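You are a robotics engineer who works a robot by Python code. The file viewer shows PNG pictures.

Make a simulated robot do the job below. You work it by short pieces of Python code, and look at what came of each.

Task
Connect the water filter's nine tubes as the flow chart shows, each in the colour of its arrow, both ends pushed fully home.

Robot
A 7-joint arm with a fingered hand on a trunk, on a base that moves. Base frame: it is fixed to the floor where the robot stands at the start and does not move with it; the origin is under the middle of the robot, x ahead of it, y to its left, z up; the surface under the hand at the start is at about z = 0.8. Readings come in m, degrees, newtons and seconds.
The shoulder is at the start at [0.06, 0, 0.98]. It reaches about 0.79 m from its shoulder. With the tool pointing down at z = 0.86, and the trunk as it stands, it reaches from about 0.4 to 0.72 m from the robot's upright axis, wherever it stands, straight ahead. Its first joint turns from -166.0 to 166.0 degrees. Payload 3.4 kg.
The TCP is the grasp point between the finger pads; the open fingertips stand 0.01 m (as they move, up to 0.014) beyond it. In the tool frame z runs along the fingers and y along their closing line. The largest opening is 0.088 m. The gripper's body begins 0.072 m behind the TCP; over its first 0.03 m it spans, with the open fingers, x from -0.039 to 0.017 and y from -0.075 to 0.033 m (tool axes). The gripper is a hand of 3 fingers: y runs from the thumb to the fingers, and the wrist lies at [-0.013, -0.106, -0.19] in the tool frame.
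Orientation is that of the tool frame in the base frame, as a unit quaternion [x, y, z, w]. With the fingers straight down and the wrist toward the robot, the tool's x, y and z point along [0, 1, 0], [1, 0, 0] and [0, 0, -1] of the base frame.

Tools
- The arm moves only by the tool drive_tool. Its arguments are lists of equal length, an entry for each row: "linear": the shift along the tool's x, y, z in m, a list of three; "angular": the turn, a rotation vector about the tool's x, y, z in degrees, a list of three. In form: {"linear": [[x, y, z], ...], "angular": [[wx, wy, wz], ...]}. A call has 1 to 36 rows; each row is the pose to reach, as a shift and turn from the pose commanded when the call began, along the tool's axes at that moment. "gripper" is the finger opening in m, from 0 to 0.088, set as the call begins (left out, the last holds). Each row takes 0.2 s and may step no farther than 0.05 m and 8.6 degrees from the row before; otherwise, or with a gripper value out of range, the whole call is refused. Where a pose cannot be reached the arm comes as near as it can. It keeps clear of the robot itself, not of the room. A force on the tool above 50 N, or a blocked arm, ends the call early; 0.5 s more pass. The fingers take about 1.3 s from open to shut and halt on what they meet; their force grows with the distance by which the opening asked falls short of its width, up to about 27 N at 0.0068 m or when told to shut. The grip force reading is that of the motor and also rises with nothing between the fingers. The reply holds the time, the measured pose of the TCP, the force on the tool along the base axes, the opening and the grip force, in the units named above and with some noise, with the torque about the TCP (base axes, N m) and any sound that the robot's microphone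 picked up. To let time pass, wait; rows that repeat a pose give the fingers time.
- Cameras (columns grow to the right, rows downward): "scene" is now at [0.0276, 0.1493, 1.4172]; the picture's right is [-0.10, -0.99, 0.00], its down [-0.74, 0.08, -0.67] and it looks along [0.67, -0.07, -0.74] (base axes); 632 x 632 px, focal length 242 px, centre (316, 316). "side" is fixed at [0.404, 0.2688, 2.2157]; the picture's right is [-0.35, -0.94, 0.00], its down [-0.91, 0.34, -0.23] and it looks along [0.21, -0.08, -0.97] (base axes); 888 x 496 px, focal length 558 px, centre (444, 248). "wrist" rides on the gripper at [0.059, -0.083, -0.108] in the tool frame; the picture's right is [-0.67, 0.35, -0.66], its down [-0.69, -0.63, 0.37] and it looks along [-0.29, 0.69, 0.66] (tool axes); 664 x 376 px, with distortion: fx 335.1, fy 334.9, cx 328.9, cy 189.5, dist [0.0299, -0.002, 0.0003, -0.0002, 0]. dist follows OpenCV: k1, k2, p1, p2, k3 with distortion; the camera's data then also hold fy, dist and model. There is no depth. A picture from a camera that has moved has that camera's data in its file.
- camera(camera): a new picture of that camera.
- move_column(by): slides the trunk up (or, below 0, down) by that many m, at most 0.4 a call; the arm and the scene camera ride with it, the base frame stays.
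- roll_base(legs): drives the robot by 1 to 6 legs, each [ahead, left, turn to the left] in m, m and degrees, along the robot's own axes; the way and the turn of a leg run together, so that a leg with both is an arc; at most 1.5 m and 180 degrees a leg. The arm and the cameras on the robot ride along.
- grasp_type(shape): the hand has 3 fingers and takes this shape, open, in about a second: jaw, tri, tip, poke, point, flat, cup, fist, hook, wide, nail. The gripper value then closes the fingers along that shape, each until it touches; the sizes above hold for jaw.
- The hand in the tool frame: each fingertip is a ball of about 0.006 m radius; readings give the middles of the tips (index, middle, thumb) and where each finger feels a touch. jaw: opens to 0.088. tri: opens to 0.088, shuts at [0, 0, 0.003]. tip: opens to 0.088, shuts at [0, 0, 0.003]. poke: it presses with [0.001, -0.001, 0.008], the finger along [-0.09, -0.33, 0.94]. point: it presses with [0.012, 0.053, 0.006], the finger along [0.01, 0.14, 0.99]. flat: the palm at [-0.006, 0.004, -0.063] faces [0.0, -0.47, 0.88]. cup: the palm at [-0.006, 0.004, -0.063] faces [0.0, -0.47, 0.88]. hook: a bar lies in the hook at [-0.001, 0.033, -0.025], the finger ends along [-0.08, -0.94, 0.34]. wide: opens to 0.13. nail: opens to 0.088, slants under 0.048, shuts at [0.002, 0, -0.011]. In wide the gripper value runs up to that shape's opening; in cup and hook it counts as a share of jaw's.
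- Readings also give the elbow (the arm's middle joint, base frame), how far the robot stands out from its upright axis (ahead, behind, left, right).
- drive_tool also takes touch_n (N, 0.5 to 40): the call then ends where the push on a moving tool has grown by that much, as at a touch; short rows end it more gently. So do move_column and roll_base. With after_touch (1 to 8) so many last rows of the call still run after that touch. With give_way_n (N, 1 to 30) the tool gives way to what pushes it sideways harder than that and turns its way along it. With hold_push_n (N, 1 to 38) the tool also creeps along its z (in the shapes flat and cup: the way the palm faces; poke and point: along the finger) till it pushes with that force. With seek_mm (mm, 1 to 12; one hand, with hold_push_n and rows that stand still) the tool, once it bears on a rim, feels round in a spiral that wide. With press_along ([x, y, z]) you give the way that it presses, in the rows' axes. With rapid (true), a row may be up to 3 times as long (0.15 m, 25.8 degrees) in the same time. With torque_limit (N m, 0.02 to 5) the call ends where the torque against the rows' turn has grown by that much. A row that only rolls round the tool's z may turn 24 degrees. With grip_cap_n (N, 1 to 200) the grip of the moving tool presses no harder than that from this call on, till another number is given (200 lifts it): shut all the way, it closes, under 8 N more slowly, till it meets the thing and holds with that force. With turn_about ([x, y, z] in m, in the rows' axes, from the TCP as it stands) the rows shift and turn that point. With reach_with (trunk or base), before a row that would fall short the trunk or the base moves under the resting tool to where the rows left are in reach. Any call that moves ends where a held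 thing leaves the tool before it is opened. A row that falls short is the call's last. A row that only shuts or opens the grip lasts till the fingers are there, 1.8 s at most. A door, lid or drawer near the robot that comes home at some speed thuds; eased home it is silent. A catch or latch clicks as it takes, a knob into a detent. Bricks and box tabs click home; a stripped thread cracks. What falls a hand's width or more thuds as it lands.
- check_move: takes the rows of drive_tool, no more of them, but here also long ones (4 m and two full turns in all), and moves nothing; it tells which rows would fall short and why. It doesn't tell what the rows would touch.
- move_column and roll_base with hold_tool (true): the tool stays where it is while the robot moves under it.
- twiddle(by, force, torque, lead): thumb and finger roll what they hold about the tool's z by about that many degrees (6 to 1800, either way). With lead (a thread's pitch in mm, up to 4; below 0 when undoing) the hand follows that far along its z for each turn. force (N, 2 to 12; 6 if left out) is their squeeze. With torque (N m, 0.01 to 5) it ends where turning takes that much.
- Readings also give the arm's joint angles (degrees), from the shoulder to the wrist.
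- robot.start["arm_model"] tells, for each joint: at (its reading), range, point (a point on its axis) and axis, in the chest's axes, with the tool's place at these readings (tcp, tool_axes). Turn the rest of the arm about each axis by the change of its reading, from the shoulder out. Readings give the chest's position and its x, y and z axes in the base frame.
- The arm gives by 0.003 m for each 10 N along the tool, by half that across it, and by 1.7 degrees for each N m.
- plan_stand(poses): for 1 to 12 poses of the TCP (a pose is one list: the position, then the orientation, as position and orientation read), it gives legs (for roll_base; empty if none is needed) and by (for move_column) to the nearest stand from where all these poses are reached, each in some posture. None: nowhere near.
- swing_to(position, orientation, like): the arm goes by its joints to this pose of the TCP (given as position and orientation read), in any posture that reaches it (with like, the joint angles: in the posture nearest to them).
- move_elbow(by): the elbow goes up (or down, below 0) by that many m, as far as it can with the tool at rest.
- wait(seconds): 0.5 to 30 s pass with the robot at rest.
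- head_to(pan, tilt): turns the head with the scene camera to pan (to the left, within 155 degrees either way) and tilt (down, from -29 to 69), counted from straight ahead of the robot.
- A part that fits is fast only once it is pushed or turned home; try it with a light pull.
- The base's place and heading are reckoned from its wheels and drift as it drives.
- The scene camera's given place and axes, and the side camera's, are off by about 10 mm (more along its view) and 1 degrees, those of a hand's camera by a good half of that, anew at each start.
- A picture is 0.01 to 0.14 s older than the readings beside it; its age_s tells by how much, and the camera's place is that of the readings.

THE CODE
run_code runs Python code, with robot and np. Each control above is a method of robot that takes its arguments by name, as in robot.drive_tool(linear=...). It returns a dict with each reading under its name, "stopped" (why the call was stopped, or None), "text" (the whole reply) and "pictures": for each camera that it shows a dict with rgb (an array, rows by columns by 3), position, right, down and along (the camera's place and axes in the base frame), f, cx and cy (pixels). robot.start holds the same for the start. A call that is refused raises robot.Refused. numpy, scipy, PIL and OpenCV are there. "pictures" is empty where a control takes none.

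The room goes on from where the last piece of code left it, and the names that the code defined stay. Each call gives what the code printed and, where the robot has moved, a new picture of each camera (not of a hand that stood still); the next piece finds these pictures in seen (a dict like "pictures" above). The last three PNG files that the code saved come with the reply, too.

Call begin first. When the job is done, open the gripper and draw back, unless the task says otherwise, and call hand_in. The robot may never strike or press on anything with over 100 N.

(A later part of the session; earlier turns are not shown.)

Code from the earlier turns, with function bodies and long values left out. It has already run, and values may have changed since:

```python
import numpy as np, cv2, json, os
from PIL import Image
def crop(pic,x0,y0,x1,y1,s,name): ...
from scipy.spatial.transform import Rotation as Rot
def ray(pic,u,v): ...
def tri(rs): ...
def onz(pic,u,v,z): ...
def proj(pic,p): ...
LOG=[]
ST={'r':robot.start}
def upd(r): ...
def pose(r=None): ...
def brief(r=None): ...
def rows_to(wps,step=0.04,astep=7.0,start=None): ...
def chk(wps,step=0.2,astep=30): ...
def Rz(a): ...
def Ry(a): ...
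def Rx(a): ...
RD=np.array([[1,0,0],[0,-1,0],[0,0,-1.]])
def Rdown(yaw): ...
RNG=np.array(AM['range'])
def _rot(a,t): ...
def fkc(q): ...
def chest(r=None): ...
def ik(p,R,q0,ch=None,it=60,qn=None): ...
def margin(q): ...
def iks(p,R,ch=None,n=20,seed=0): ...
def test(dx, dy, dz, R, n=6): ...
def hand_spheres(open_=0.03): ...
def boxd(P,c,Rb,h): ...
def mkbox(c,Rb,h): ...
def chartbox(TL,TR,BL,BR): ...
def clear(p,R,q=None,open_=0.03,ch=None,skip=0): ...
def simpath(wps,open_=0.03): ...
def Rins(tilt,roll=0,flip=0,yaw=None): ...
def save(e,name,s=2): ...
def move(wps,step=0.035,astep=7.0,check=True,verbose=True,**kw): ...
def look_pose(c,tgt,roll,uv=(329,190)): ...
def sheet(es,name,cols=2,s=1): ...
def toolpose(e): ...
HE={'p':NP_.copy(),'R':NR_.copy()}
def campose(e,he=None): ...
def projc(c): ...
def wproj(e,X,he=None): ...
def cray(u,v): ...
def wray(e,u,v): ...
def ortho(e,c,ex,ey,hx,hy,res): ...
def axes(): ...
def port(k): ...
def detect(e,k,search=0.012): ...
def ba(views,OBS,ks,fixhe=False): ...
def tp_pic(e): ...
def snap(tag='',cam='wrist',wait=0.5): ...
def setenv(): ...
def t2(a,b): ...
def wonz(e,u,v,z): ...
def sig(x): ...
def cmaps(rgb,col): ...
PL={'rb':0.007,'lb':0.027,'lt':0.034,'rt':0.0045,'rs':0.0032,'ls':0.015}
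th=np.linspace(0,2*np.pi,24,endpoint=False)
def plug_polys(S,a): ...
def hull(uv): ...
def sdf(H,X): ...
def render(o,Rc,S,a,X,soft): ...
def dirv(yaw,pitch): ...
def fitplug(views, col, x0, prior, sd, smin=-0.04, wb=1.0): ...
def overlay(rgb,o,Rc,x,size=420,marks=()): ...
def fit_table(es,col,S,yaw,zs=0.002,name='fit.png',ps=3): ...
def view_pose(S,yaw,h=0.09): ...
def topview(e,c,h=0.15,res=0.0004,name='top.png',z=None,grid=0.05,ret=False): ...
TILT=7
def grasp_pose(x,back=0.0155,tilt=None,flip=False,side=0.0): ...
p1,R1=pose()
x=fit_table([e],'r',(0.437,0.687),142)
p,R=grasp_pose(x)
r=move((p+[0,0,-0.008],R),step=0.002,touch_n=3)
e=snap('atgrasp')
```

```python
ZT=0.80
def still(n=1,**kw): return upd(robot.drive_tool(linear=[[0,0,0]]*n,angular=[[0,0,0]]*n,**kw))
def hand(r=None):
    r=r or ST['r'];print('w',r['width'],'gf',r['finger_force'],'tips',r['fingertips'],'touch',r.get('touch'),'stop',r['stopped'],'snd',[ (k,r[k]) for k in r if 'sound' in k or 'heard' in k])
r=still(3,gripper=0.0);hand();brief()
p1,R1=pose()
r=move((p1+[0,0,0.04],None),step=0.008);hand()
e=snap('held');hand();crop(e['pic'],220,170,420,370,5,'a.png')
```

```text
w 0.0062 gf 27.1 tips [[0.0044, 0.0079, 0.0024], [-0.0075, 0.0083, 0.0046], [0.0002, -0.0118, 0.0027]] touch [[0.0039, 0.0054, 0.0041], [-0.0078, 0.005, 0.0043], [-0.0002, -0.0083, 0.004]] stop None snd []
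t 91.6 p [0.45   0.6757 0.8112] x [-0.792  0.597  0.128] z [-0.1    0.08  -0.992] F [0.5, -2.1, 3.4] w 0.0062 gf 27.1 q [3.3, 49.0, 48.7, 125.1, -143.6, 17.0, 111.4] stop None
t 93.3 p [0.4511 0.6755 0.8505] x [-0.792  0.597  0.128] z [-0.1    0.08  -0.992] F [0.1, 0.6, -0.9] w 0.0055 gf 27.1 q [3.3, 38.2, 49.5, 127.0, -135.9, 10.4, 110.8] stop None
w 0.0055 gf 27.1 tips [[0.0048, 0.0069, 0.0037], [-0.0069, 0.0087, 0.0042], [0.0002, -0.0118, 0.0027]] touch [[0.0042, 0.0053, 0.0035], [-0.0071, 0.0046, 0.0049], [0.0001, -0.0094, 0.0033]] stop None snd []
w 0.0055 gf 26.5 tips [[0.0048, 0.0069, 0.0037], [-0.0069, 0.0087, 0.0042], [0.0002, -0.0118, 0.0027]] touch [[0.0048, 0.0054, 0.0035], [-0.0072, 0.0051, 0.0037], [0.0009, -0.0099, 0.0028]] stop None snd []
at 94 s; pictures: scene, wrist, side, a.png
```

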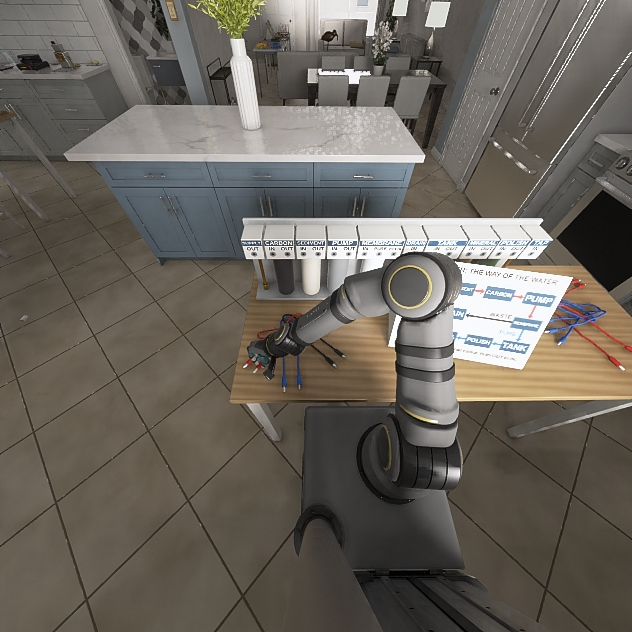

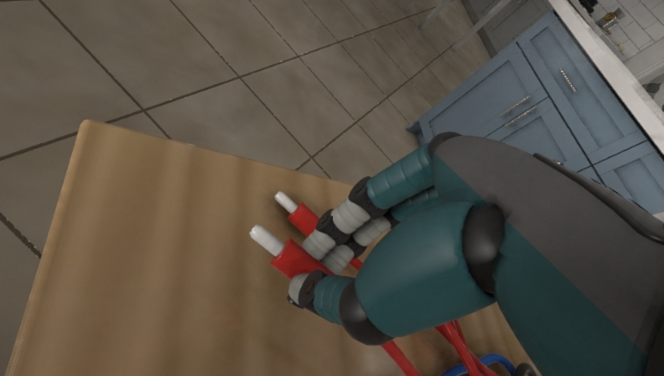

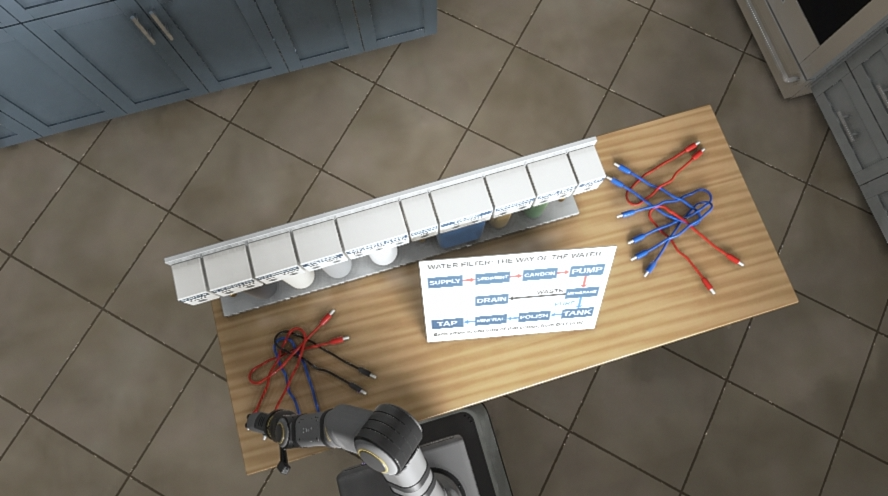

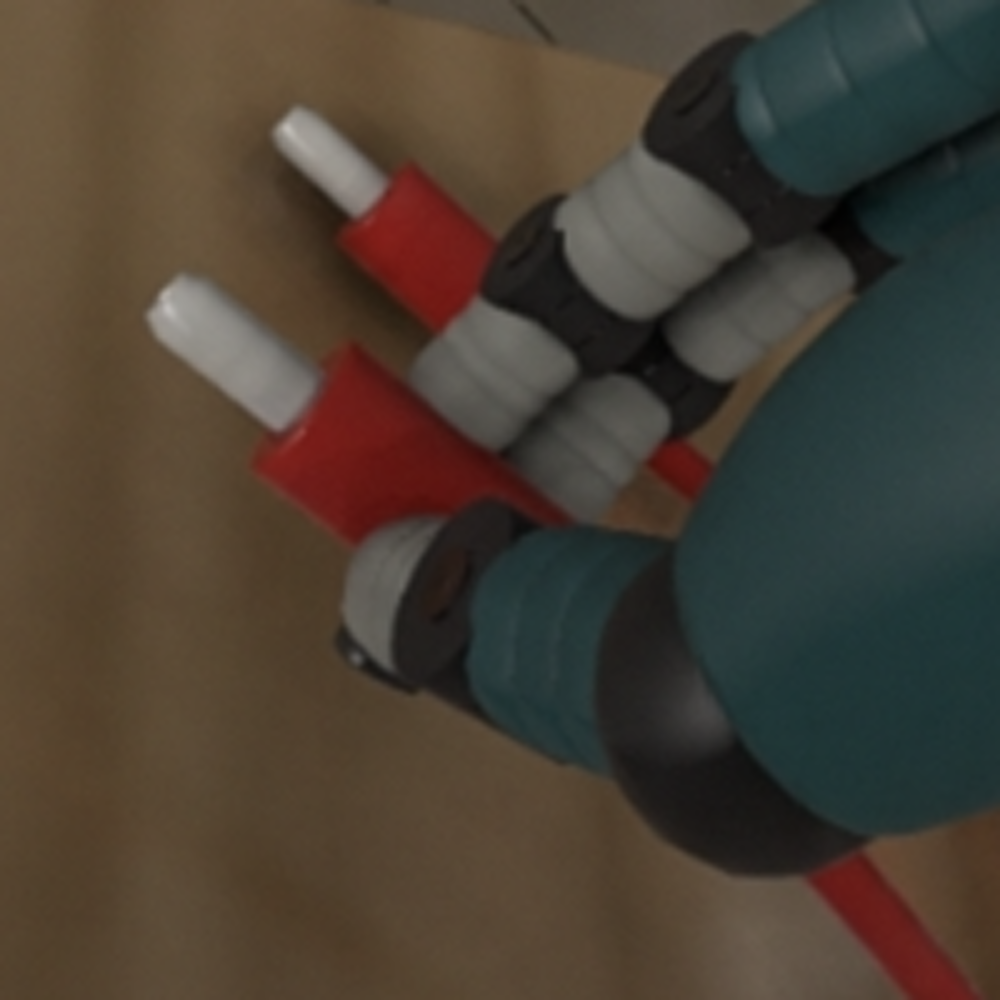

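```python
def plug_polys(S,a):
    b=np.cross(a,[0.1,0.2,1.]);b/=np.linalg.norm(b);c=np.cross(a,b);C=np.cos(th)[:,None]*b+np.sin(th)[:,None]*c
    body=np.r_[S+C*PL['rb'],S-a*PL['lb']+C*PL['rb'],S-a*PL['lt']+C*PL['rt']]
    r=PL['rs'];tip=[S+C*r,S+a*(PL['ls']-0.002)+C*r,S+a*PL['ls']+C*(r-0.0011)]
    tube=np.r_[S-a*PL['lt']+C*0.003,S-a*(PL['lt']+0.008)+C*0.003]
    return body,np.vstack(tip),tube
GX,GY=np.meshgrid(np.arange(664)+0.5,np.arange(376)+0.5)
def touch_y(n=3):
    T=[]
    for i in range(n):
        r=upd(robot.wait(seconds=0.5));t=r.get('touch')
        if t and all(a is not None for a in t): T.append(t)
    if not T: return None
    return np.mean(T,0)
IH={}
def inhand(e,col,T=None,name='ih.png',x0=None,wb=1.0):
    y0=-0.002 if T is None else ((T[0,1]*0.6+T[1,1]*0.4)+T[2,1])/2
    x0=np.array([0.016,y0,0.003,0,-TILT*0]) if x0 is None else np.array(x0)
    o,Rc=HE['p'],HE['R'];rgb=e['pic']['rgb']
    # mask out the fingers
    a1=projc((np.array([0.0085,y0,0.003])-o)@Rc);a2=projc((np.array([0.03,y0,0.003])-o)@Rc);d=(a2-a1)/np.linalg.norm(a2-a1)
    mask=((GX-a1[0])*d[0]+(GY-a1[1])*d[1])>0
    ft=np.array(e['r']['fingertips'])
    for c,rad in((ft[0],0.0075),(ft[2],0.008)):
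        uv=projc((c-o)@Rc);mask&=np.hypot(GX-uv[0],GY-uv[1])>rad*335/((c-o)@Rc)[2]
    x,rms=fitplug([(rgb,o,Rc,mask)],col,x0,np.r_[0.016,y0,0.003,0,4],np.array([0.02,0.0002,0.004,0.6,10]),wb=wb)
    a=dirv(*x[3:]);IH.update(S=x[:3],a=a,x=x,col=col)
    im=overlay(rgb,o,Rc,x,600)
    if name: Image.fromarray(im).save(name)
    print('inhand S',x[:3],'yaw,pitch',x[3:],'tip',x[:3]+a*PL['ls'],'z@0 %.4f'%(x[2]-a[2]/a[0]*x[0]),'rms %.3f'%rms);return x
T=touch_y();print(T)
e=snap('held');x=inhand(e,'r',T)
```

```text
[[ 0.0043  0.0049  0.0038]
 [-0.0076  0.004   0.004 ]
 [ 0.0002 -0.009   0.0033]]
inhand S [ 0.0171 -0.002   0.0067] yaw,pitch [1.1178 6.2331] tip [ 0.033  -0.0017  0.0085] z@0 0.0049 rms 0.128
at 96 s; pictures: scene, wrist, side, ih.png
```

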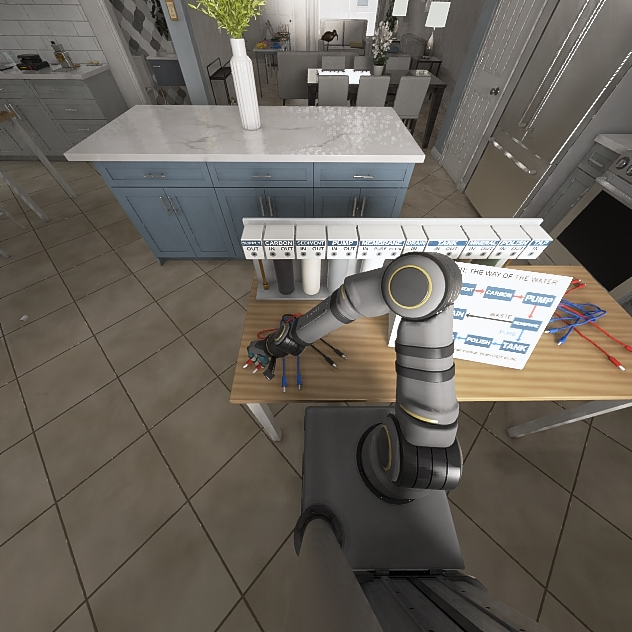

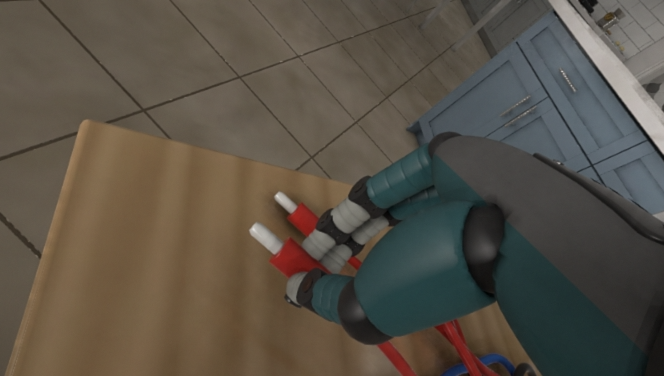

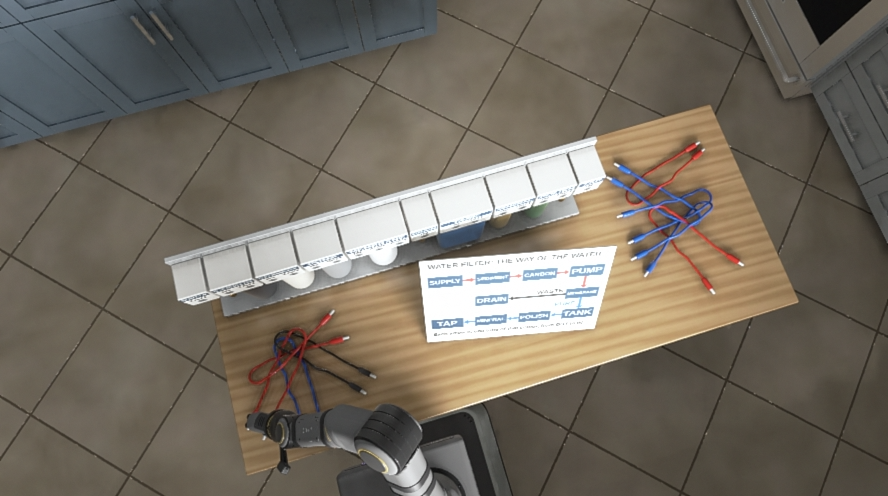

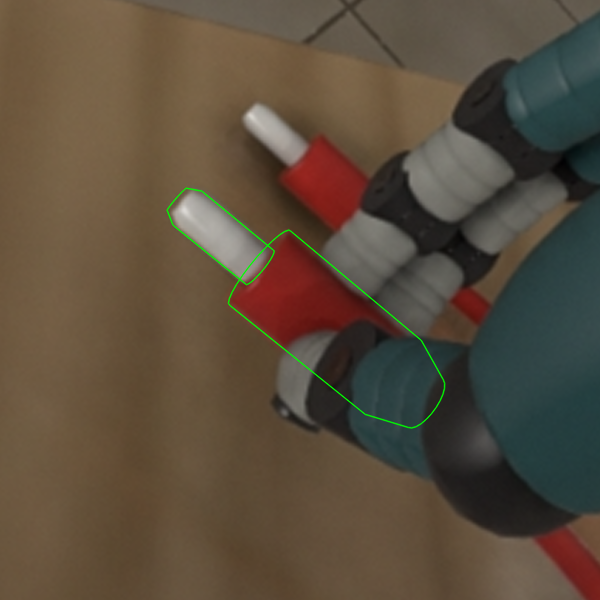

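```python
PL['ls']=0.0155
def Rg(yaw,tilt=7,roll=0): return Rz(yaw)@Rx(roll)@Ry(-tilt)@RD
wp=[((0.50,0.63,0.98),Rg(130,15)),((0.57,0.59,1.10),Rg(110,30)),((0.59,0.58,1.2),Rg(100,45))]
print(simpath(wp));move(wp,step=0.015);hand()
def scn(x0=200,y0=200,x1=420,y1=420,s=4,name='s.png',cam='scene'):
    pic=robot.camera(camera=cam)['pictures'][cam];crop(pic,x0,y0,x1,y1,s,name);return {'pic':pic,'cam':cam}
scn();scn(180,250,440,480,4,'d.png','side');
```

```text
({'table': 0.0659, 'unit': 0.1226, 'chart': 0.2743}, 0.0003, array([  18.,   -1.,   31.,  100., -128.,  -48.,  170.]), 2.0)
t 100.3 p [0.5385 0.6078 1.054 ] x [-0.434  0.806  0.402] z [-0.183  0.358 -0.916] F [-1.2, -0.2, 0.6] w 0.0001 gf 19.1 q [3.2, 2.3, 27.1, 116.3, -134.3, -33.2, 146.8] stop stopped in row 18: the held thing left the tool; the commanded pose is now the measured one
w 0.0001 gf 19.1 tips [[0.0051, 0.0051, 0.0045], [-0.0097, 0.0021, 0.0048], [-0.0017, -0.0032, 0.0018]] touch None stop stopped in row 18: the held thing left the tool; the commanded pose is now the measured one snd [('heard', 'thud')]
at 102 s; pictures: scene, wrist, side, s.png, d.png
```

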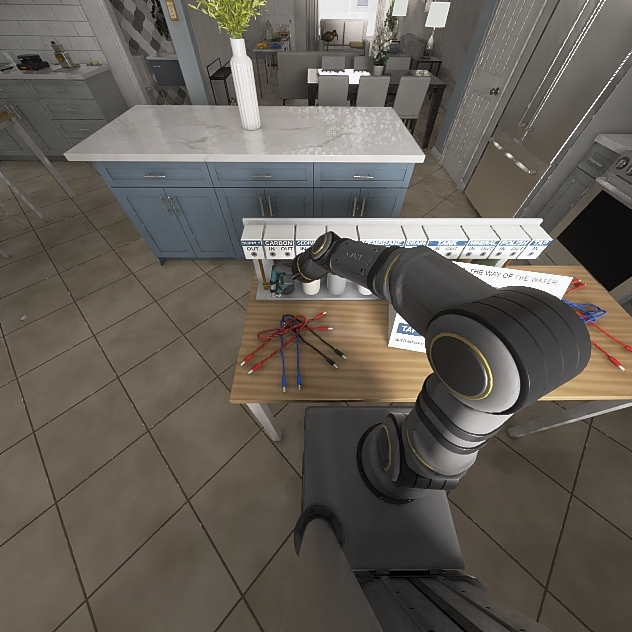

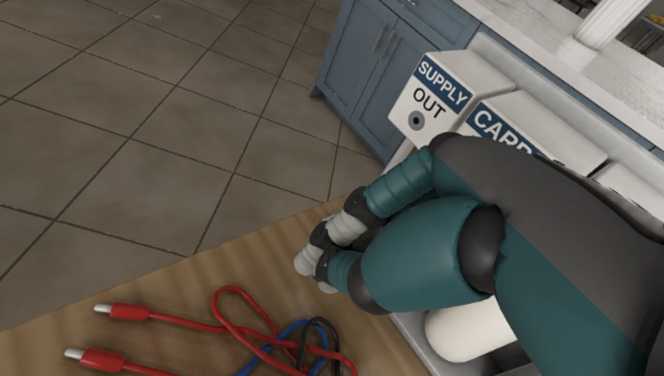

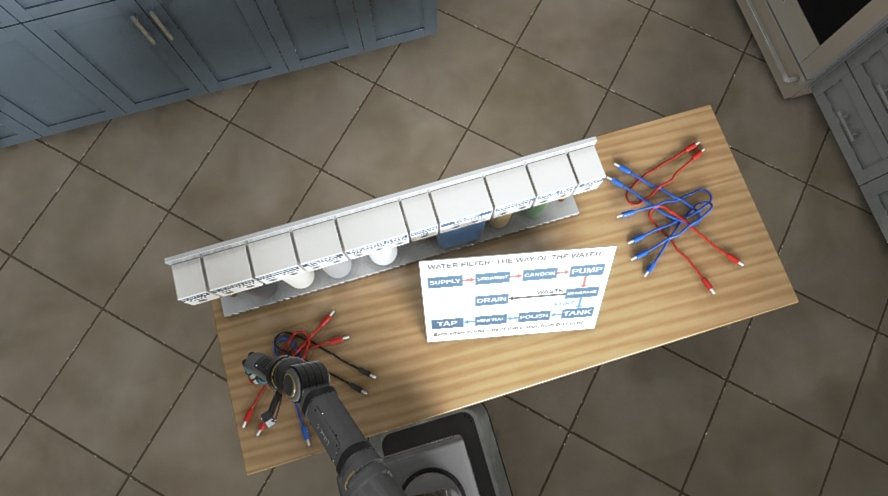

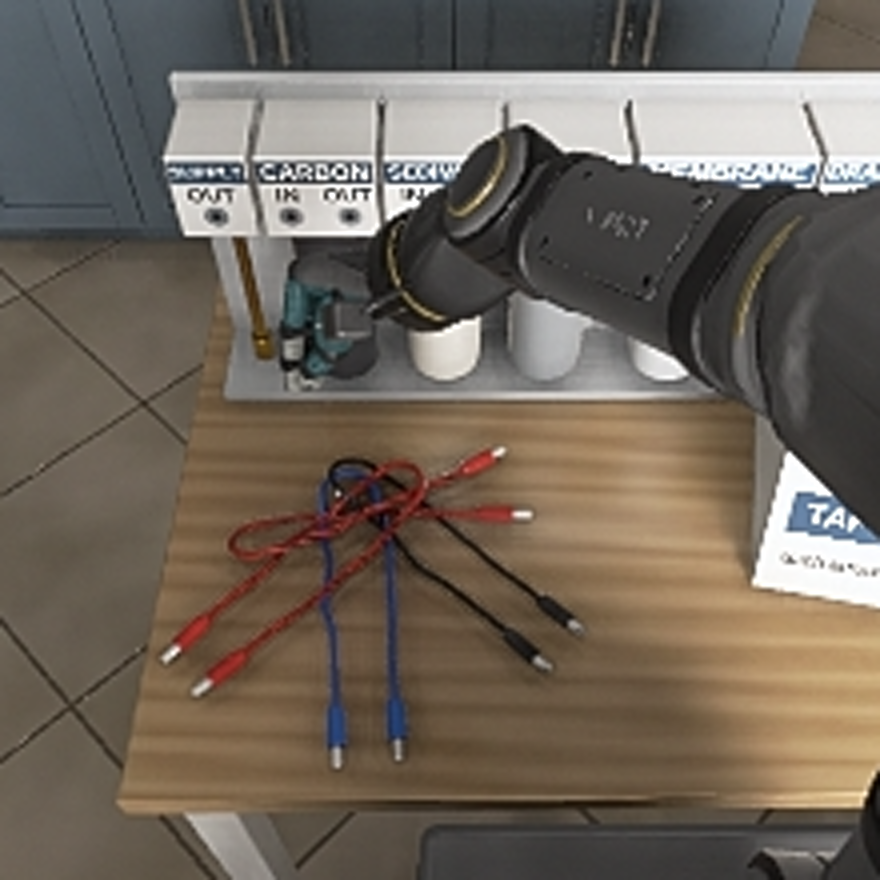

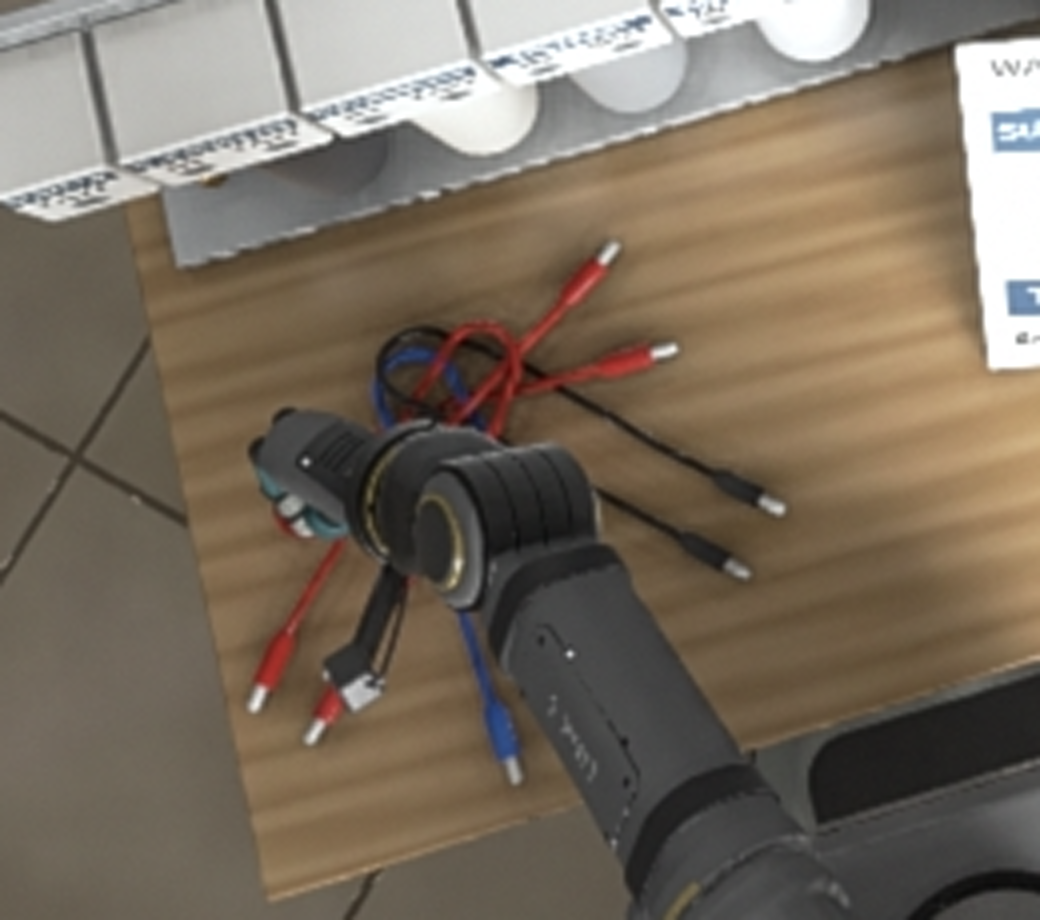

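```python
H=[e for e in LOG if e['tag']=='held']
for e in H:
    print(e['r']['time'],e['r']['fingertips']);inhand(e,'r',T,name=None)
def zoom(e,box=(230,190,390,350),s=4):
    x0,y0,x1,y1=box;return cv2.resize(e['pic']['rgb'][y0:y1,x0:x1],None,fx=s,fy=s,interpolation=cv2.INTER_CUBIC)
sheet([zoom(e) for e in H]+[zoom(e,(250,170,430,350),640/180) for e in LOG if e['tag'] in('nail','tip')],'a.png')
```

```text
93.9 [[0.0048, 0.0069, 0.0037], [-0.0069, 0.0087, 0.0042], [0.0002, -0.0118, 0.0027]]
inhand S [ 0.0163 -0.0021  0.0071] yaw,pitch [0.5162 8.586 ] tip [ 0.0317 -0.002   0.0095] z@0 0.0047 rms 0.095
96.3 [[0.0044, 0.0081, 0.0026], [-0.0061, 0.007, 0.003], [0.0005, -0.0113, 0.0022]]
inhand S [ 0.0172 -0.0021  0.0066] yaw,pitch [1.0931 6.2955] tip [ 0.0326 -0.0018  0.0083] z@0 0.0047 rms 0.114
at 102 s; pictures: a.png
```

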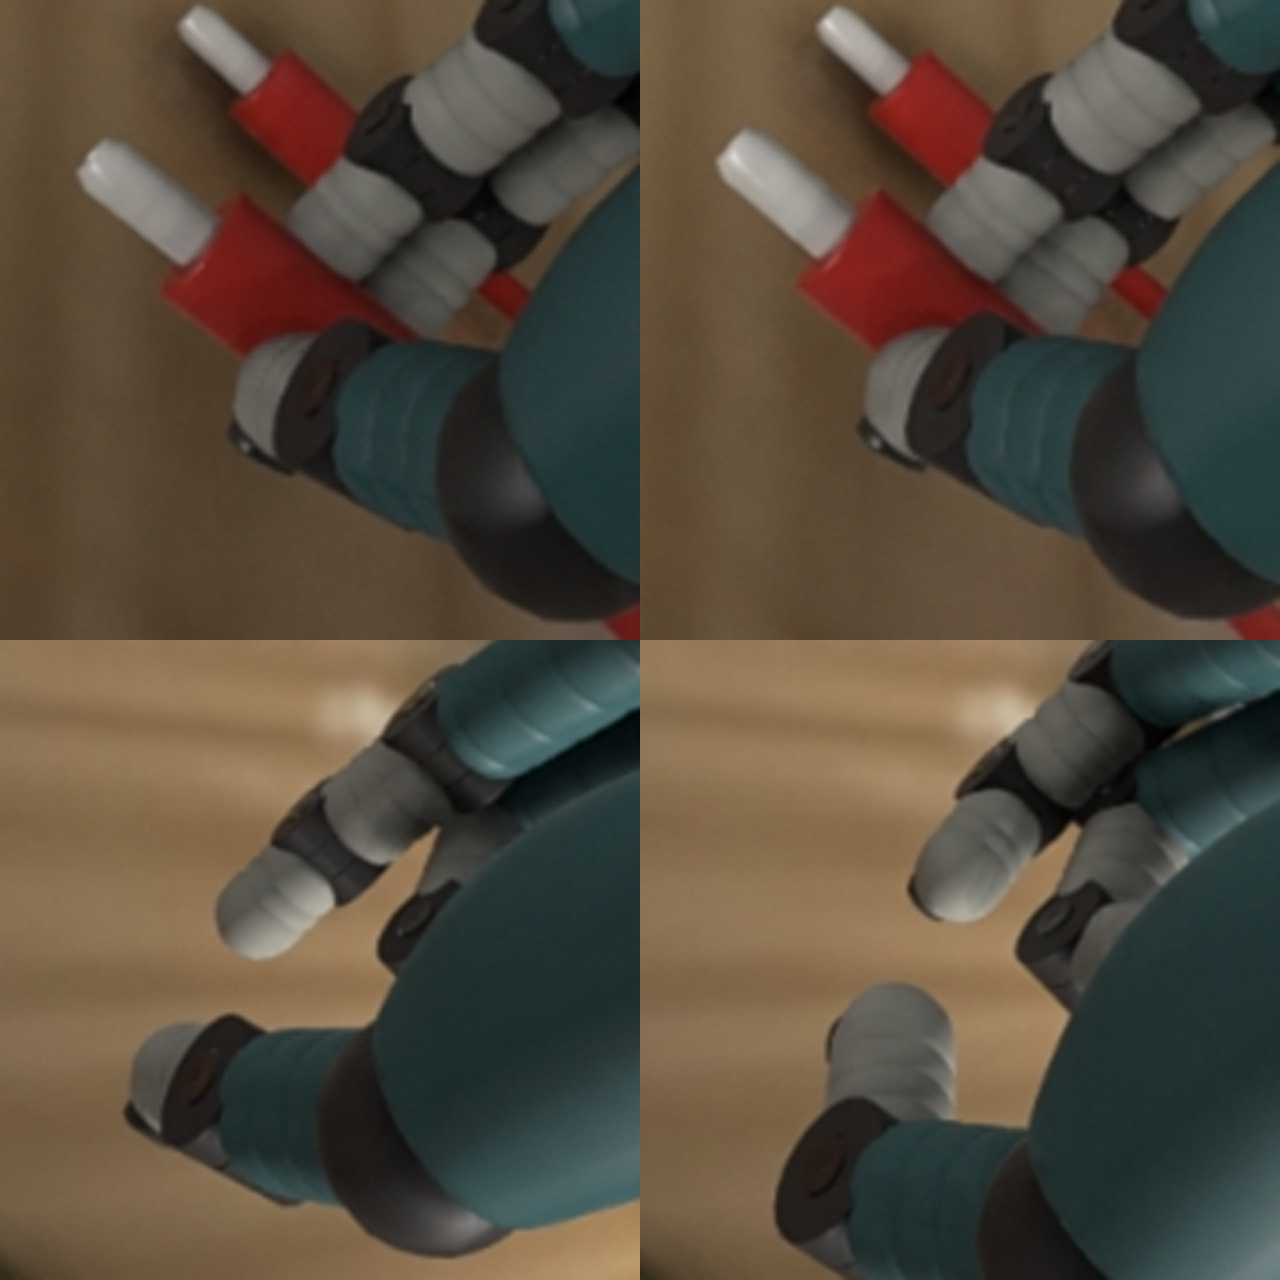

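```python
def find(e,col,guess,rad=0.035,z=None):
    # coarse search of a plug on the table near guess: returns shoulder xy and yaw
    res=0.0005;h=rad+0.04;c=np.array([guess[0],guess[1],ZT+0.007 if z is None else z])
    im=ortho(e,c,np.array([1.,0,0]),np.array([0,1.,0]),h,h,res);mb,mw=cmaps(im,col)
    n=int(0.038/res);g=np.arange(-n,n+1)*res;X,Y=np.meshgrid(g,g);best=(-9,)
    for yaw in range(-180,180,6):
        cs,sn=np.cos(np.radians(yaw)),np.sin(np.radians(yaw));s=X*cs+Y*sn;t=np.abs(-X*sn+Y*cs)
        B=((s<0)&(s>-0.030)&(t<0.007)).astype('f4');Bo=((s<0.012)&(s>-0.030)&(t<0.012)).astype('f4')-B
        W=((s>0.001)&(s<0.015)&(t<0.0032)).astype('f4');Wo=((s>-0.012)&(s<0.021)&(t<0.007)).astype('f4')-W
        m=cv2.matchTemplate(mb,B/B.sum()-0.5*Bo/Bo.sum(),cv2.TM_CCORR)+cv2.matchTemplate(mw,W/W.sum()-0.8*Wo/Wo.sum(),cv2.TM_CCORR)
        _,v,_,(ix,iy)=cv2.minMaxLoc(m)
        if v>best[0]: best=(v,c[0]-h+(ix+n)*res,c[1]-h+(iy+n)*res,yaw)
    return best
def locate(col,guess,yaw,h=0.08,gw=0.028,go=True,rad=0.03,**kw):
    if go:
        wp=[view_pose(guess,yaw,h)];s=simpath(wp)
        assert min(s[0].values())>0.012,s
        move(wp,gripper=gw,verbose=False)
    e=snap('loc');b=find(e,col,guess,rad);print('found',np.round(b,4))
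    return fit_table([e],col,b[1:3],b[3],**kw)
def descend(x,tilt,back=0.0155,gw=0.026,press=3,flip=False,side=0.0,roll=0):
    p,R=grasp_pose(x,back,tilt,flip,side);p[2]=ZT+0.010
    if roll: R=R@Rx(roll)
    move([(p+[0,0,0.035],R)],gripper=gw,verbose=False);move((p+[0,0,0.009],R),verbose=False)
    r=move((p+[0,0,-0.008],R),step=0.002,touch_n=press);print('dev',(pose()[0]-p)*1000);hand()
    return r
x=locate('r',(0.44,0.695),135)
descend(x,0)
r=still(3,gripper=0.0,grip_cap_n=10);hand();brief()
r=move((pose()[0]+[0,0,0.03],None),step=0.008);hand()
def creep(col,n=4,dt=3,name='a.png'):
    zs=[]
    for i in range(n):
        e=snap('creep',wait=0.5 if i==0 else dt);t=e['r'].get('touch');T=np.array(t) if t and all(a is not None for a in t) else None
        print(e['r']['time'],e['r']['finger_force'],np.round(np.array(e['r']['fingertips'])*1000,1).tolist(),end=' ');inhand(e,col,T,name=None);zs.append(zoom(e,s=3))
    sheet(zs,name,len(zs))
creep('r')
```

```text
found [  1.8428   0.449    0.7075 132.    ]
plug [  0.4491   0.7081   0.8059 130.2582   0.2053] rms 0.079
t 107.7 p [0.4586 0.6963 0.8112] x [-0.648  0.762  0.   ] z [ 0.  0. -1.] F [-0.1, -0.8, 1.0] w 0.0271 gf 0.0 q [-17.4, 42.9, 37.8, 122.2, -130.0, 27.7, 120.1] stop stopped in row 9: the force on the tool changed by as much as was asked; the commanded pose now lies on the row's line, as far along as the tool got
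dev [-0.5252  0.0314  1.2   ]
w 0.0271 gf 0.0 tips [[0.0053, 0.0197, 0.0035], [-0.0087, 0.0185, 0.0031], [-0.0004, -0.0203, 0.0034]] touch None stop stopped in row 9: the force on the tool changed by as much as was asked; the commanded pose now lies on the row's line, as far along as the tool got snd []
w 0.0119 gf 9.8 tips [[0.0047, 0.0088, 0.0035], [-0.0094, 0.0101, 0.0032], [0.0008, -0.0118, 0.0018]] touch [[0.0049, 0.0057, 0.0036], [-0.0091, 0.006, 0.0028], [-0.0005, -0.008, 0.0023]] stop None snd []
t 109.2 p [0.4572 0.696  0.8098] x [-0.648  0.762  0.   ] z [ 0.  0. -1.] F [0.0, 0.1, 0.5] w 0.0119 gf 9.8 q [-17.4, 43.1, 37.7, 122.1, -130.1, 27.7, 120.1] stop None
t 110.5 p [0.4581 0.6953 0.8401] x [-0.648  0.762  0.   ] z [ 0.  0. -1.] F [0.1, -0.4, -0.2] w 0.012 gf 9.7 q [-17.5, 35.9, 38.0, 123.8, -122.2, 23.7, 115.7] stop None
w 0.012 gf 9.7 tips [[0.0047, 0.0088, 0.0035], [-0.0094, 0.0101, 0.0032], [0.0008, -0.0118, 0.0018]] touch [[0.0046, 0.0058, 0.0029], [-0.0087, 0.0059, 0.0032], [0.0001, -0.0081, 0.0009]] stop None snd []
111.0 9.8 [[4.7, 8.8, 3.5], [-9.4, 10.1, 3.2], [0.8, -11.8, 1.8]] inhand S [ 0.014  -0.0006  0.0037] yaw,pitch [0.2581 1.3801] tip [ 0.0295 -0.0005  0.0041] z@0 0.0034 rms 0.093
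114.0 10.3 [[4.7, 8.8, 3.5], [-9.4, 10.1, 3.2], [-0.2, -13.1, 1.1]] inhand S [ 0.0139 -0.0021  0.0036] yaw,pitch [-0.3781  4.161 ] tip [ 0.0293 -0.0022  0.0047] z@0 0.0026 rms 0.097
117.0 10.2 [[4.7, 8.8, 3.5], [-9.4, 10.1, 3.2], [0.8, -14.1, 3.4]] inhand S [ 0.0146 -0.002   0.0033] yaw,pitch [0.01  2.708] tip [ 0.0301 -0.002   0.0041] z@0 0.0026 rms 0.095
120.0 10.3 [[5.4, 8.1, 2.3], [-9.4, 10.1, 3.2], [-0.4, -13.2, 2.4]] inhand S [ 0.0141 -0.0019  0.0035] yaw,pitch [-0.0844  2.276 ] tip [ 0.0296 -0.0019  0.0041] z@0 0.0029 rms 0.096
at 120 s; pictures: scene, wrist, side, fit.png, a.png
```

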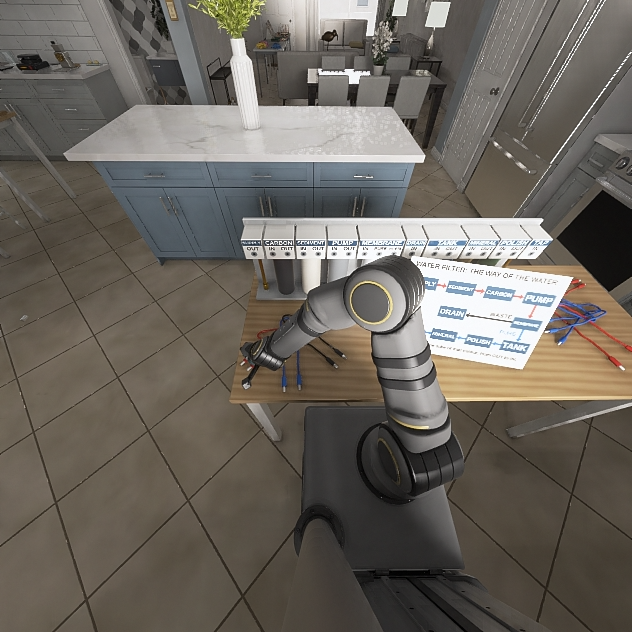

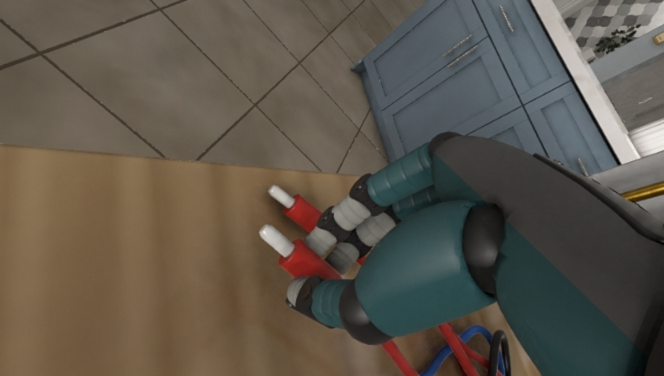

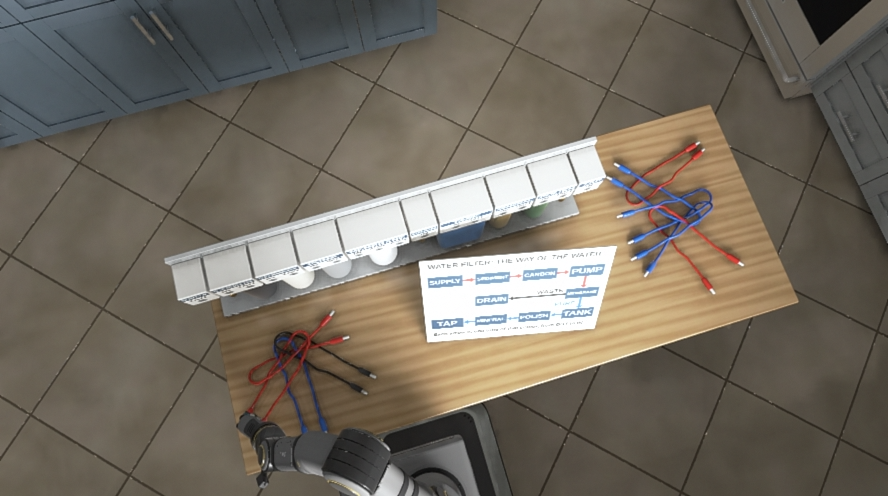

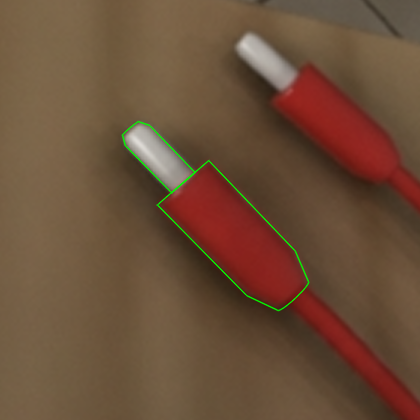

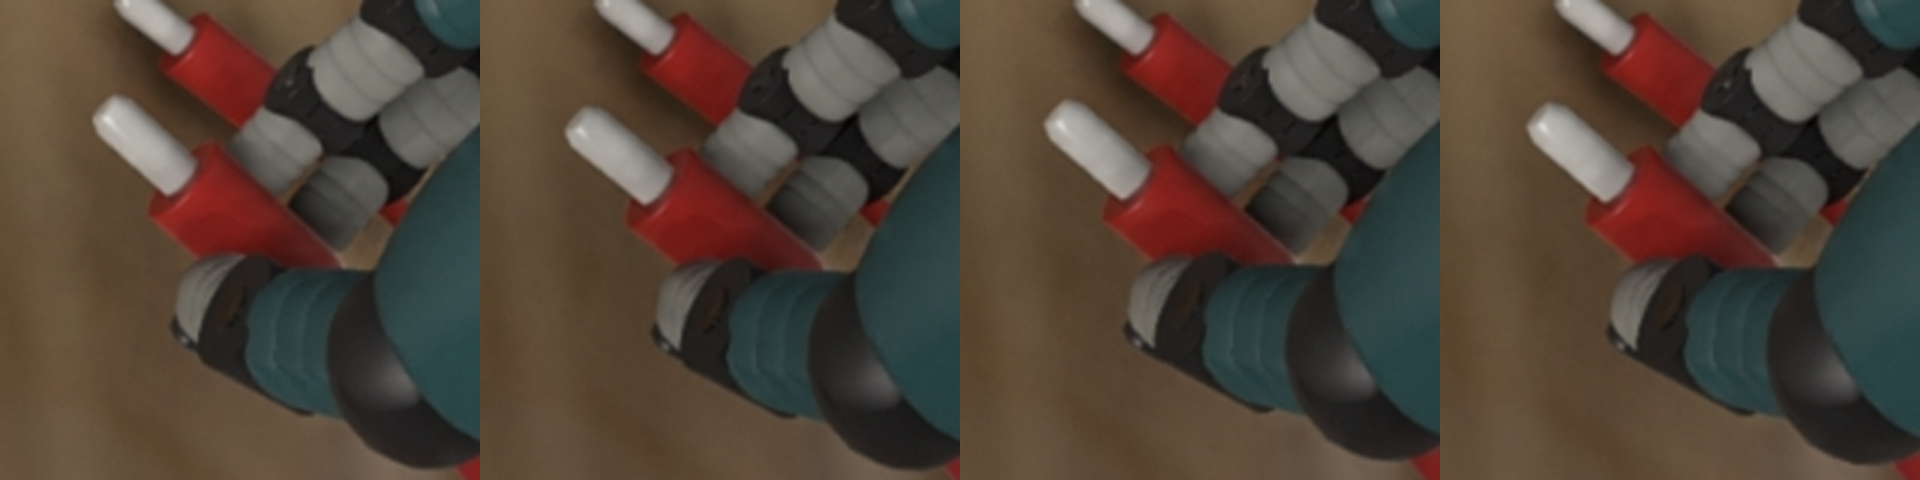

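```python
creep('r',5,4,'a.png')
r=move(((0.475,0.67,0.885),Rg(128,10)),step=0.01);hand()
creep('r',4,3,'b.png')
```

```text
120.5 9.6 [[5.4, 8.1, 2.3], [-9.4, 10.1, 3.2], [-0.4, -13.2, 2.4]] inhand S [ 0.014  -0.0019  0.0034] yaw,pitch [-0.0665  2.3053] tip [ 0.0295 -0.0019  0.004 ] z@0 0.0028 rms 0.098
124.5 10.4 [[5.4, 8.1, 2.3], [-9.4, 10.1, 3.2], [-0.4, -13.2, 2.4]] inhand S [ 0.014  -0.0017  0.0036] yaw,pitch [-0.0785  2.1599] tip [ 0.0295 -0.0018  0.0042] z@0 0.0031 rms 0.097
128.5 10.4 [[5.4, 8.1, 2.3], [-9.4, 10.1, 3.2], [-0.4, -13.2, 2.4]] inhand S [ 0.0137 -0.0019  0.0036] yaw,pitch [-0.2906  2.2913] tip [ 0.0292 -0.0019  0.0042] z@0 0.0031 rms 0.094
132.5 10.2 [[5.4, 8.1, 2.3], [-9.4, 10.1, 3.2], [-0.4, -13.2, 2.4]] inhand S [ 0.0138 -0.0019  0.0034] yaw,pitch [-0.2716  2.5066] tip [ 0.0293 -0.002   0.0041] z@0 0.0028 rms 0.095
136.5 10.3 [[5.4, 8.1, 2.3], [-8.6, 8.5, 3.1], [-0.4, -13.2, 2.4]] inhand S [ 0.0142 -0.0022  0.003 ] yaw,pitch [-0.0734  1.3505] tip [ 0.0297 -0.0022  0.0034] z@0 0.0027 rms 0.098
t 138.2 p [0.4743 0.671  0.8846] x [-0.608  0.774  0.176] z [-0.114  0.135 -0.984] F [-0.3, 0.8, -0.3] w 0.0105 gf 10.2 q [-2.8, 26.9, 42.9, 126.7, -123.0, 7.5, 119.0] stop None
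w 0.0105 gf 10.2 tips [[0.0054, 0.0081, 0.0023], [-0.0086, 0.0085, 0.0031], [-0.0004, -0.0132, 0.0024]] touch [[0.0045, 0.0043, 0.0033], [-0.0094, 0.0048, 0.0031], [-0.0004, -0.0085, 0.0023]] stop None snd []
138.7 10.2 [[5.4, 8.1, 2.3], [-8.7, 9.6, 2.6], [-0.4, -13.2, 2.4]] inhand S [ 0.0134 -0.0015  0.0044] yaw,pitch [-0.3542  1.0961] tip [ 0.0289 -0.0015  0.0047] z@0 0.0042 rms 0.203
141.8 9.8 [[6.1, 8.6, 1.8], [-9.3, 8.7, 3.2], [1.9, -13.5, 2.4]] inhand S [ 0.0146 -0.0018  0.0034] yaw,pitch [-0.0917  0.2524] tip [ 0.0301 -0.0018  0.0035] z@0 0.0033 rms 0.205
144.8 9.9 [[5.6, 7.9, 3.1], [-8.1, 8.8, 3.0], [0.0, -13.4, 3.3]] inhand S [ 0.0144 -0.0016  0.0045] yaw,pitch [-0.0804  1.1427] tip [ 0.0299 -0.0016  0.0048] z@0 0.0042 rms 0.205
147.8 9.9 [[5.6, 7.9, 3.1], [-9.9, 8.3, 3.1], [0.0, -13.4, 3.3]] inhand S [ 0.0145 -0.0021  0.0035] yaw,pitch [0.0288 0.6592] tip [ 0.03   -0.0021  0.0037] z@0 0.0034 rms 0.214
at 148 s; pictures: scene, wrist, side, b.png
```

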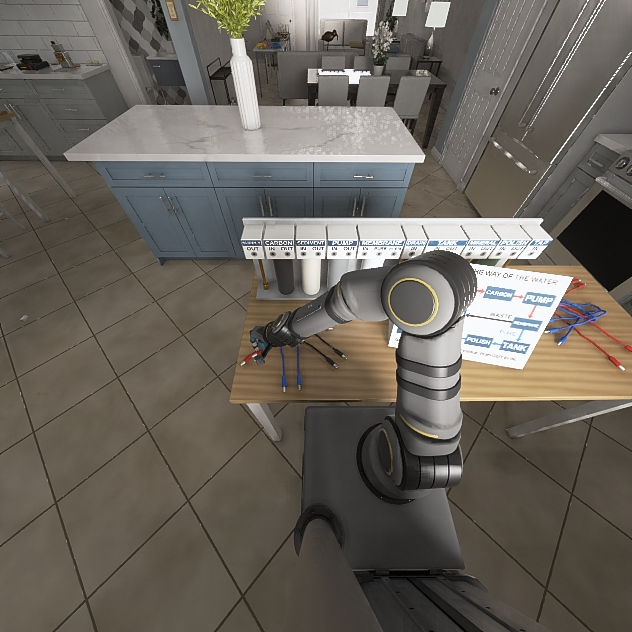

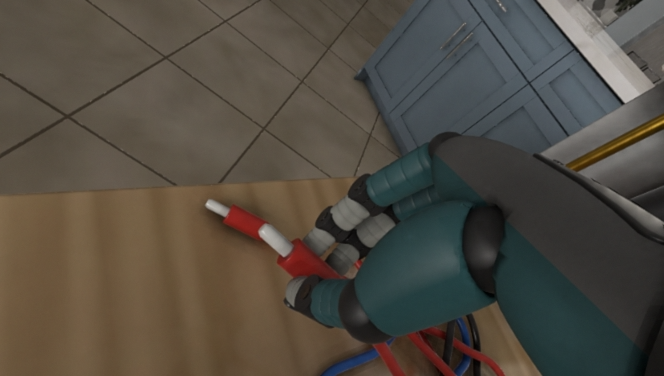

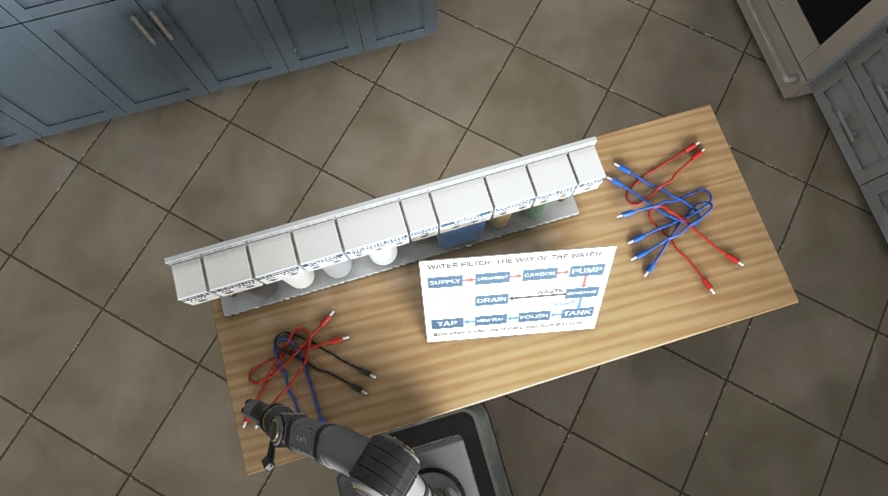

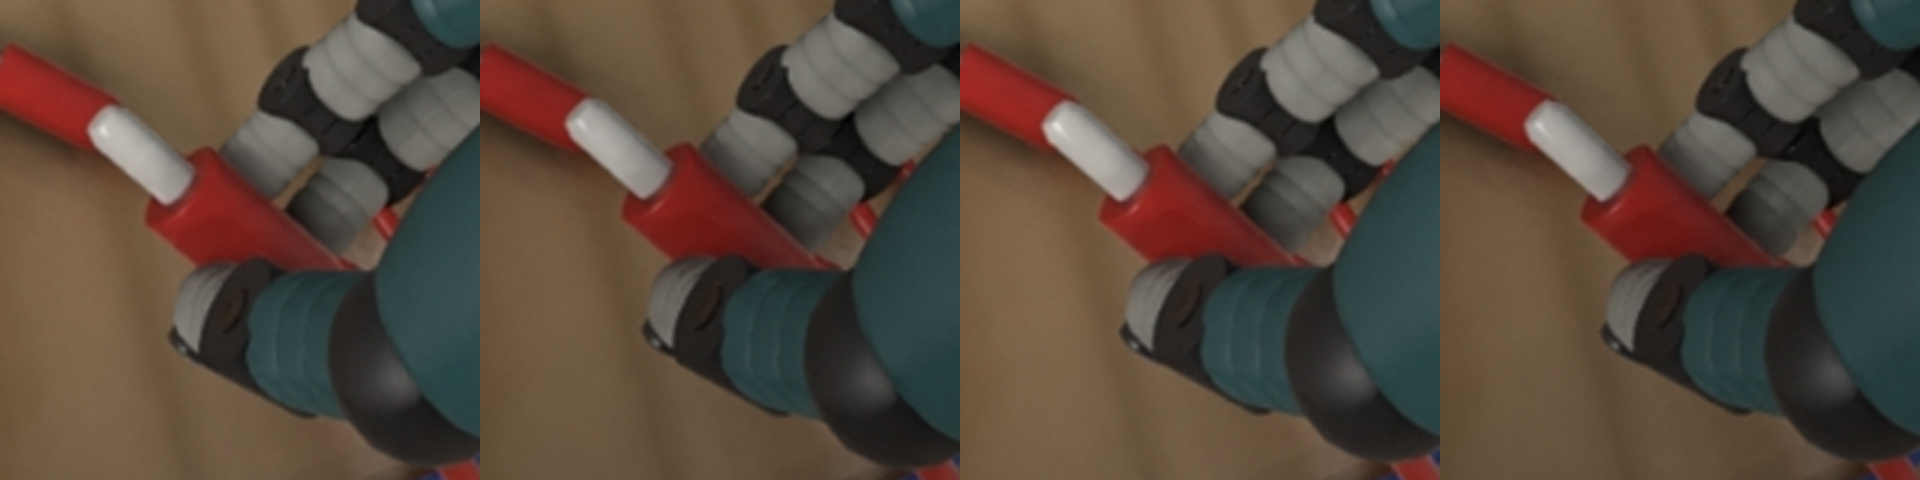

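```python
def simq(wps,open_=0.02):
    p0,R0=pose();q=np.array(ST['r']['joint angles']);st=(p0,R0)
    for w in wps:
        lin,ang=rows_to([w],0.02,5,start=st);m={};emax=0
        for l,a in zip(lin,ang):
            p=st[0]+st[1]@l;R=st[1]@Rot.from_rotvec(np.radians(a)).as_matrix();q,e=ik(p,R,q);emax=max(e,emax)
            for k,v in clear(p,R,q,open_).items(): m[k]=min(m.get(k,9),v)
        st=(p,R);print('  ',p,q.round(0),'e %.4f'%emax,m)
wp=[((0.52,0.64,0.93),Rg(100,10,10)),((0.56,0.60,1.02),Rg(90,20,20)),((0.58,0.59,1.12),Rg(90,45,15)),((0.59,0.58,1.25),Rg(90,65,0)),((0.59,0.58,1.40),Rg(90,75,0))]
simq(wp)
```

```text
[0.52 0.64 0.93] [ -96.   32.  -63.  117. -127.  -27.  170.] e 0.0002 {'table': 0.0852, 'unit': 0.1628, 'chart': 0.3251}
   [0.56 0.6  1.02] [ -92.   55.  -93.  104. -104.  -72.  170.] e 0.0001 {'table': 0.1351, 'unit': 0.1138, 'chart': 0.3006}
   [0.58 0.59 1.12] [ -91.   45. -102.  108.  -90.  -77.  170.] e 0.0024 {'table': 0.2233, 'unit': 0.1118, 'chart': 0.2727}
   [0.59 0.58 1.25] [ -99.   35. -113.  107.  -78.  -74.  168.] e 0.0009 {'table': 0.2659, 'unit': 0.1261, 'chart': 0.2763}
   [0.59 0.58 1.4 ] [-148.    9. -145.   96.  -90.  -53.  170.] e 0.0507 {'table': 0.2659, 'unit': 0.2161, 'chart': 0.3015}
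at 148 s; pictures: none, as the robot has not moved
```

```python
QW=np.array([1/90,1/120,1/70,1/150,1/90,0,1/110.])
def qcost(q):
    m=np.minimum(q-RNG[:,0],RNG[:,1]-q)
    return float(np.sum((QW*(q-np.array([0,10,0,80,0,0,0])))**2)+np.sum(np.maximum(0,1-m/30)**2)*4+4*max(0,1-q[5]/35)**2)
def bestq(p,R,ch=None,seeds=None,ret_all=False):
    out=[]
    if seeds is None:
        cp,cR=ch or chest();d=cR.T@(np.array(p)-cp);az=-np.degrees(np.arctan2(d[1],d[0]-0.06))
        seeds=[[az+0.6*s,20,s,90,q5,50,q7] for s in(-40,0,40) for q5,q7 in((0,0),(-50,100),(50,-100))]
    for q0 in seeds:
        q,e=ik(p,R,q0,ch,it=40)
        if e<1e-3: out.append((qcost(q),q))
    out.sort(key=lambda t:t[0])
    return out if ret_all else (out[0][1] if out else None)
def fkw(q,ch=None):
    cp,cR=ch or chest();p,R,_,_=fkc(q);return cp+cR@p,cR@R
def simj(q1,n=12,open_=0.02):
    q0=np.array(ST['r']['joint angles']);m={};ps=[];Rs=[]
    for s in np.linspace(0,1,n):
        q=q0+(q1-q0)*s;p,R=fkw(q);ps.append(p);Rs.append(R)
        for k,v in clear(p,R,q,open_).items(): m[k]=min(m.get(k,9),v)
    return m,np.array(ps),Rs
w=((0.53,0.63,0.94),Rg(95,5,15))
for c,q in bestq(*w,ret_all=True): print(round(c,2),q.round(0))
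q1=bestq(*w);m,ps,Rs=simj(q1);print(m);print(np.c_[ps,[R[:,0] for R in Rs]])
```

```text
0.48 [-40.  19.   0. 109. -15.  32.  45.]
0.48 [-28.  20.  14. 109. -24.  33.  52.]
0.5 [-26.  20.  17. 109. -25.  33.  53.]
0.56 [-50.  19. -10. 109.  -9.  31.  41.]
0.63 [-54.  20. -16. 109.  -5.  31.  38.]
1.03 [ -3.  25.  44. 109. -43.  38.  65.]
1.08 [-72.  23. -37. 109.  11.  31.  26.]
1.12 [-74.  23. -38. 109.  12.  32.  25.]
2.27 [-94.  36. -65. 109.  42.  38.   3.]
{'table': 0.0771, 'unit': 0.139, 'chart': 0.3202}
[[ 0.4748  0.6698  0.8838 -0.6058  0.7751  0.1796]
 [ 0.493   0.6625  0.885  -0.5484  0.8237  0.1442]
 [ 0.5091  0.6539  0.887  -0.4873  0.8664  0.109 ]
 [ 0.5226  0.6446  0.8897 -0.424   0.9024  0.076 ]
 [ 0.5332  0.6354  0.8932 -0.3607  0.9315  0.047 ]
 [ 0.5406  0.6269  0.8974 -0.2992  0.9539  0.0236]
 [ 0.5449  0.62    0.9022 -0.2418  0.9703  0.0076]
 [ 0.5464  0.6154  0.9078 -0.1901  0.9818  0.0003]
 [ 0.5451  0.6138  0.914  -0.1458  0.9893  0.0032]
 [ 0.5417  0.6155  0.9213 -0.1097  0.9938  0.0174]
 [ 0.5365  0.6209  0.9298 -0.0825  0.9956  0.0441]
 [ 0.53    0.63    0.94   -0.0643  0.9944  0.0842]]
at 148 s; pictures: none, as the robot has not moved
```

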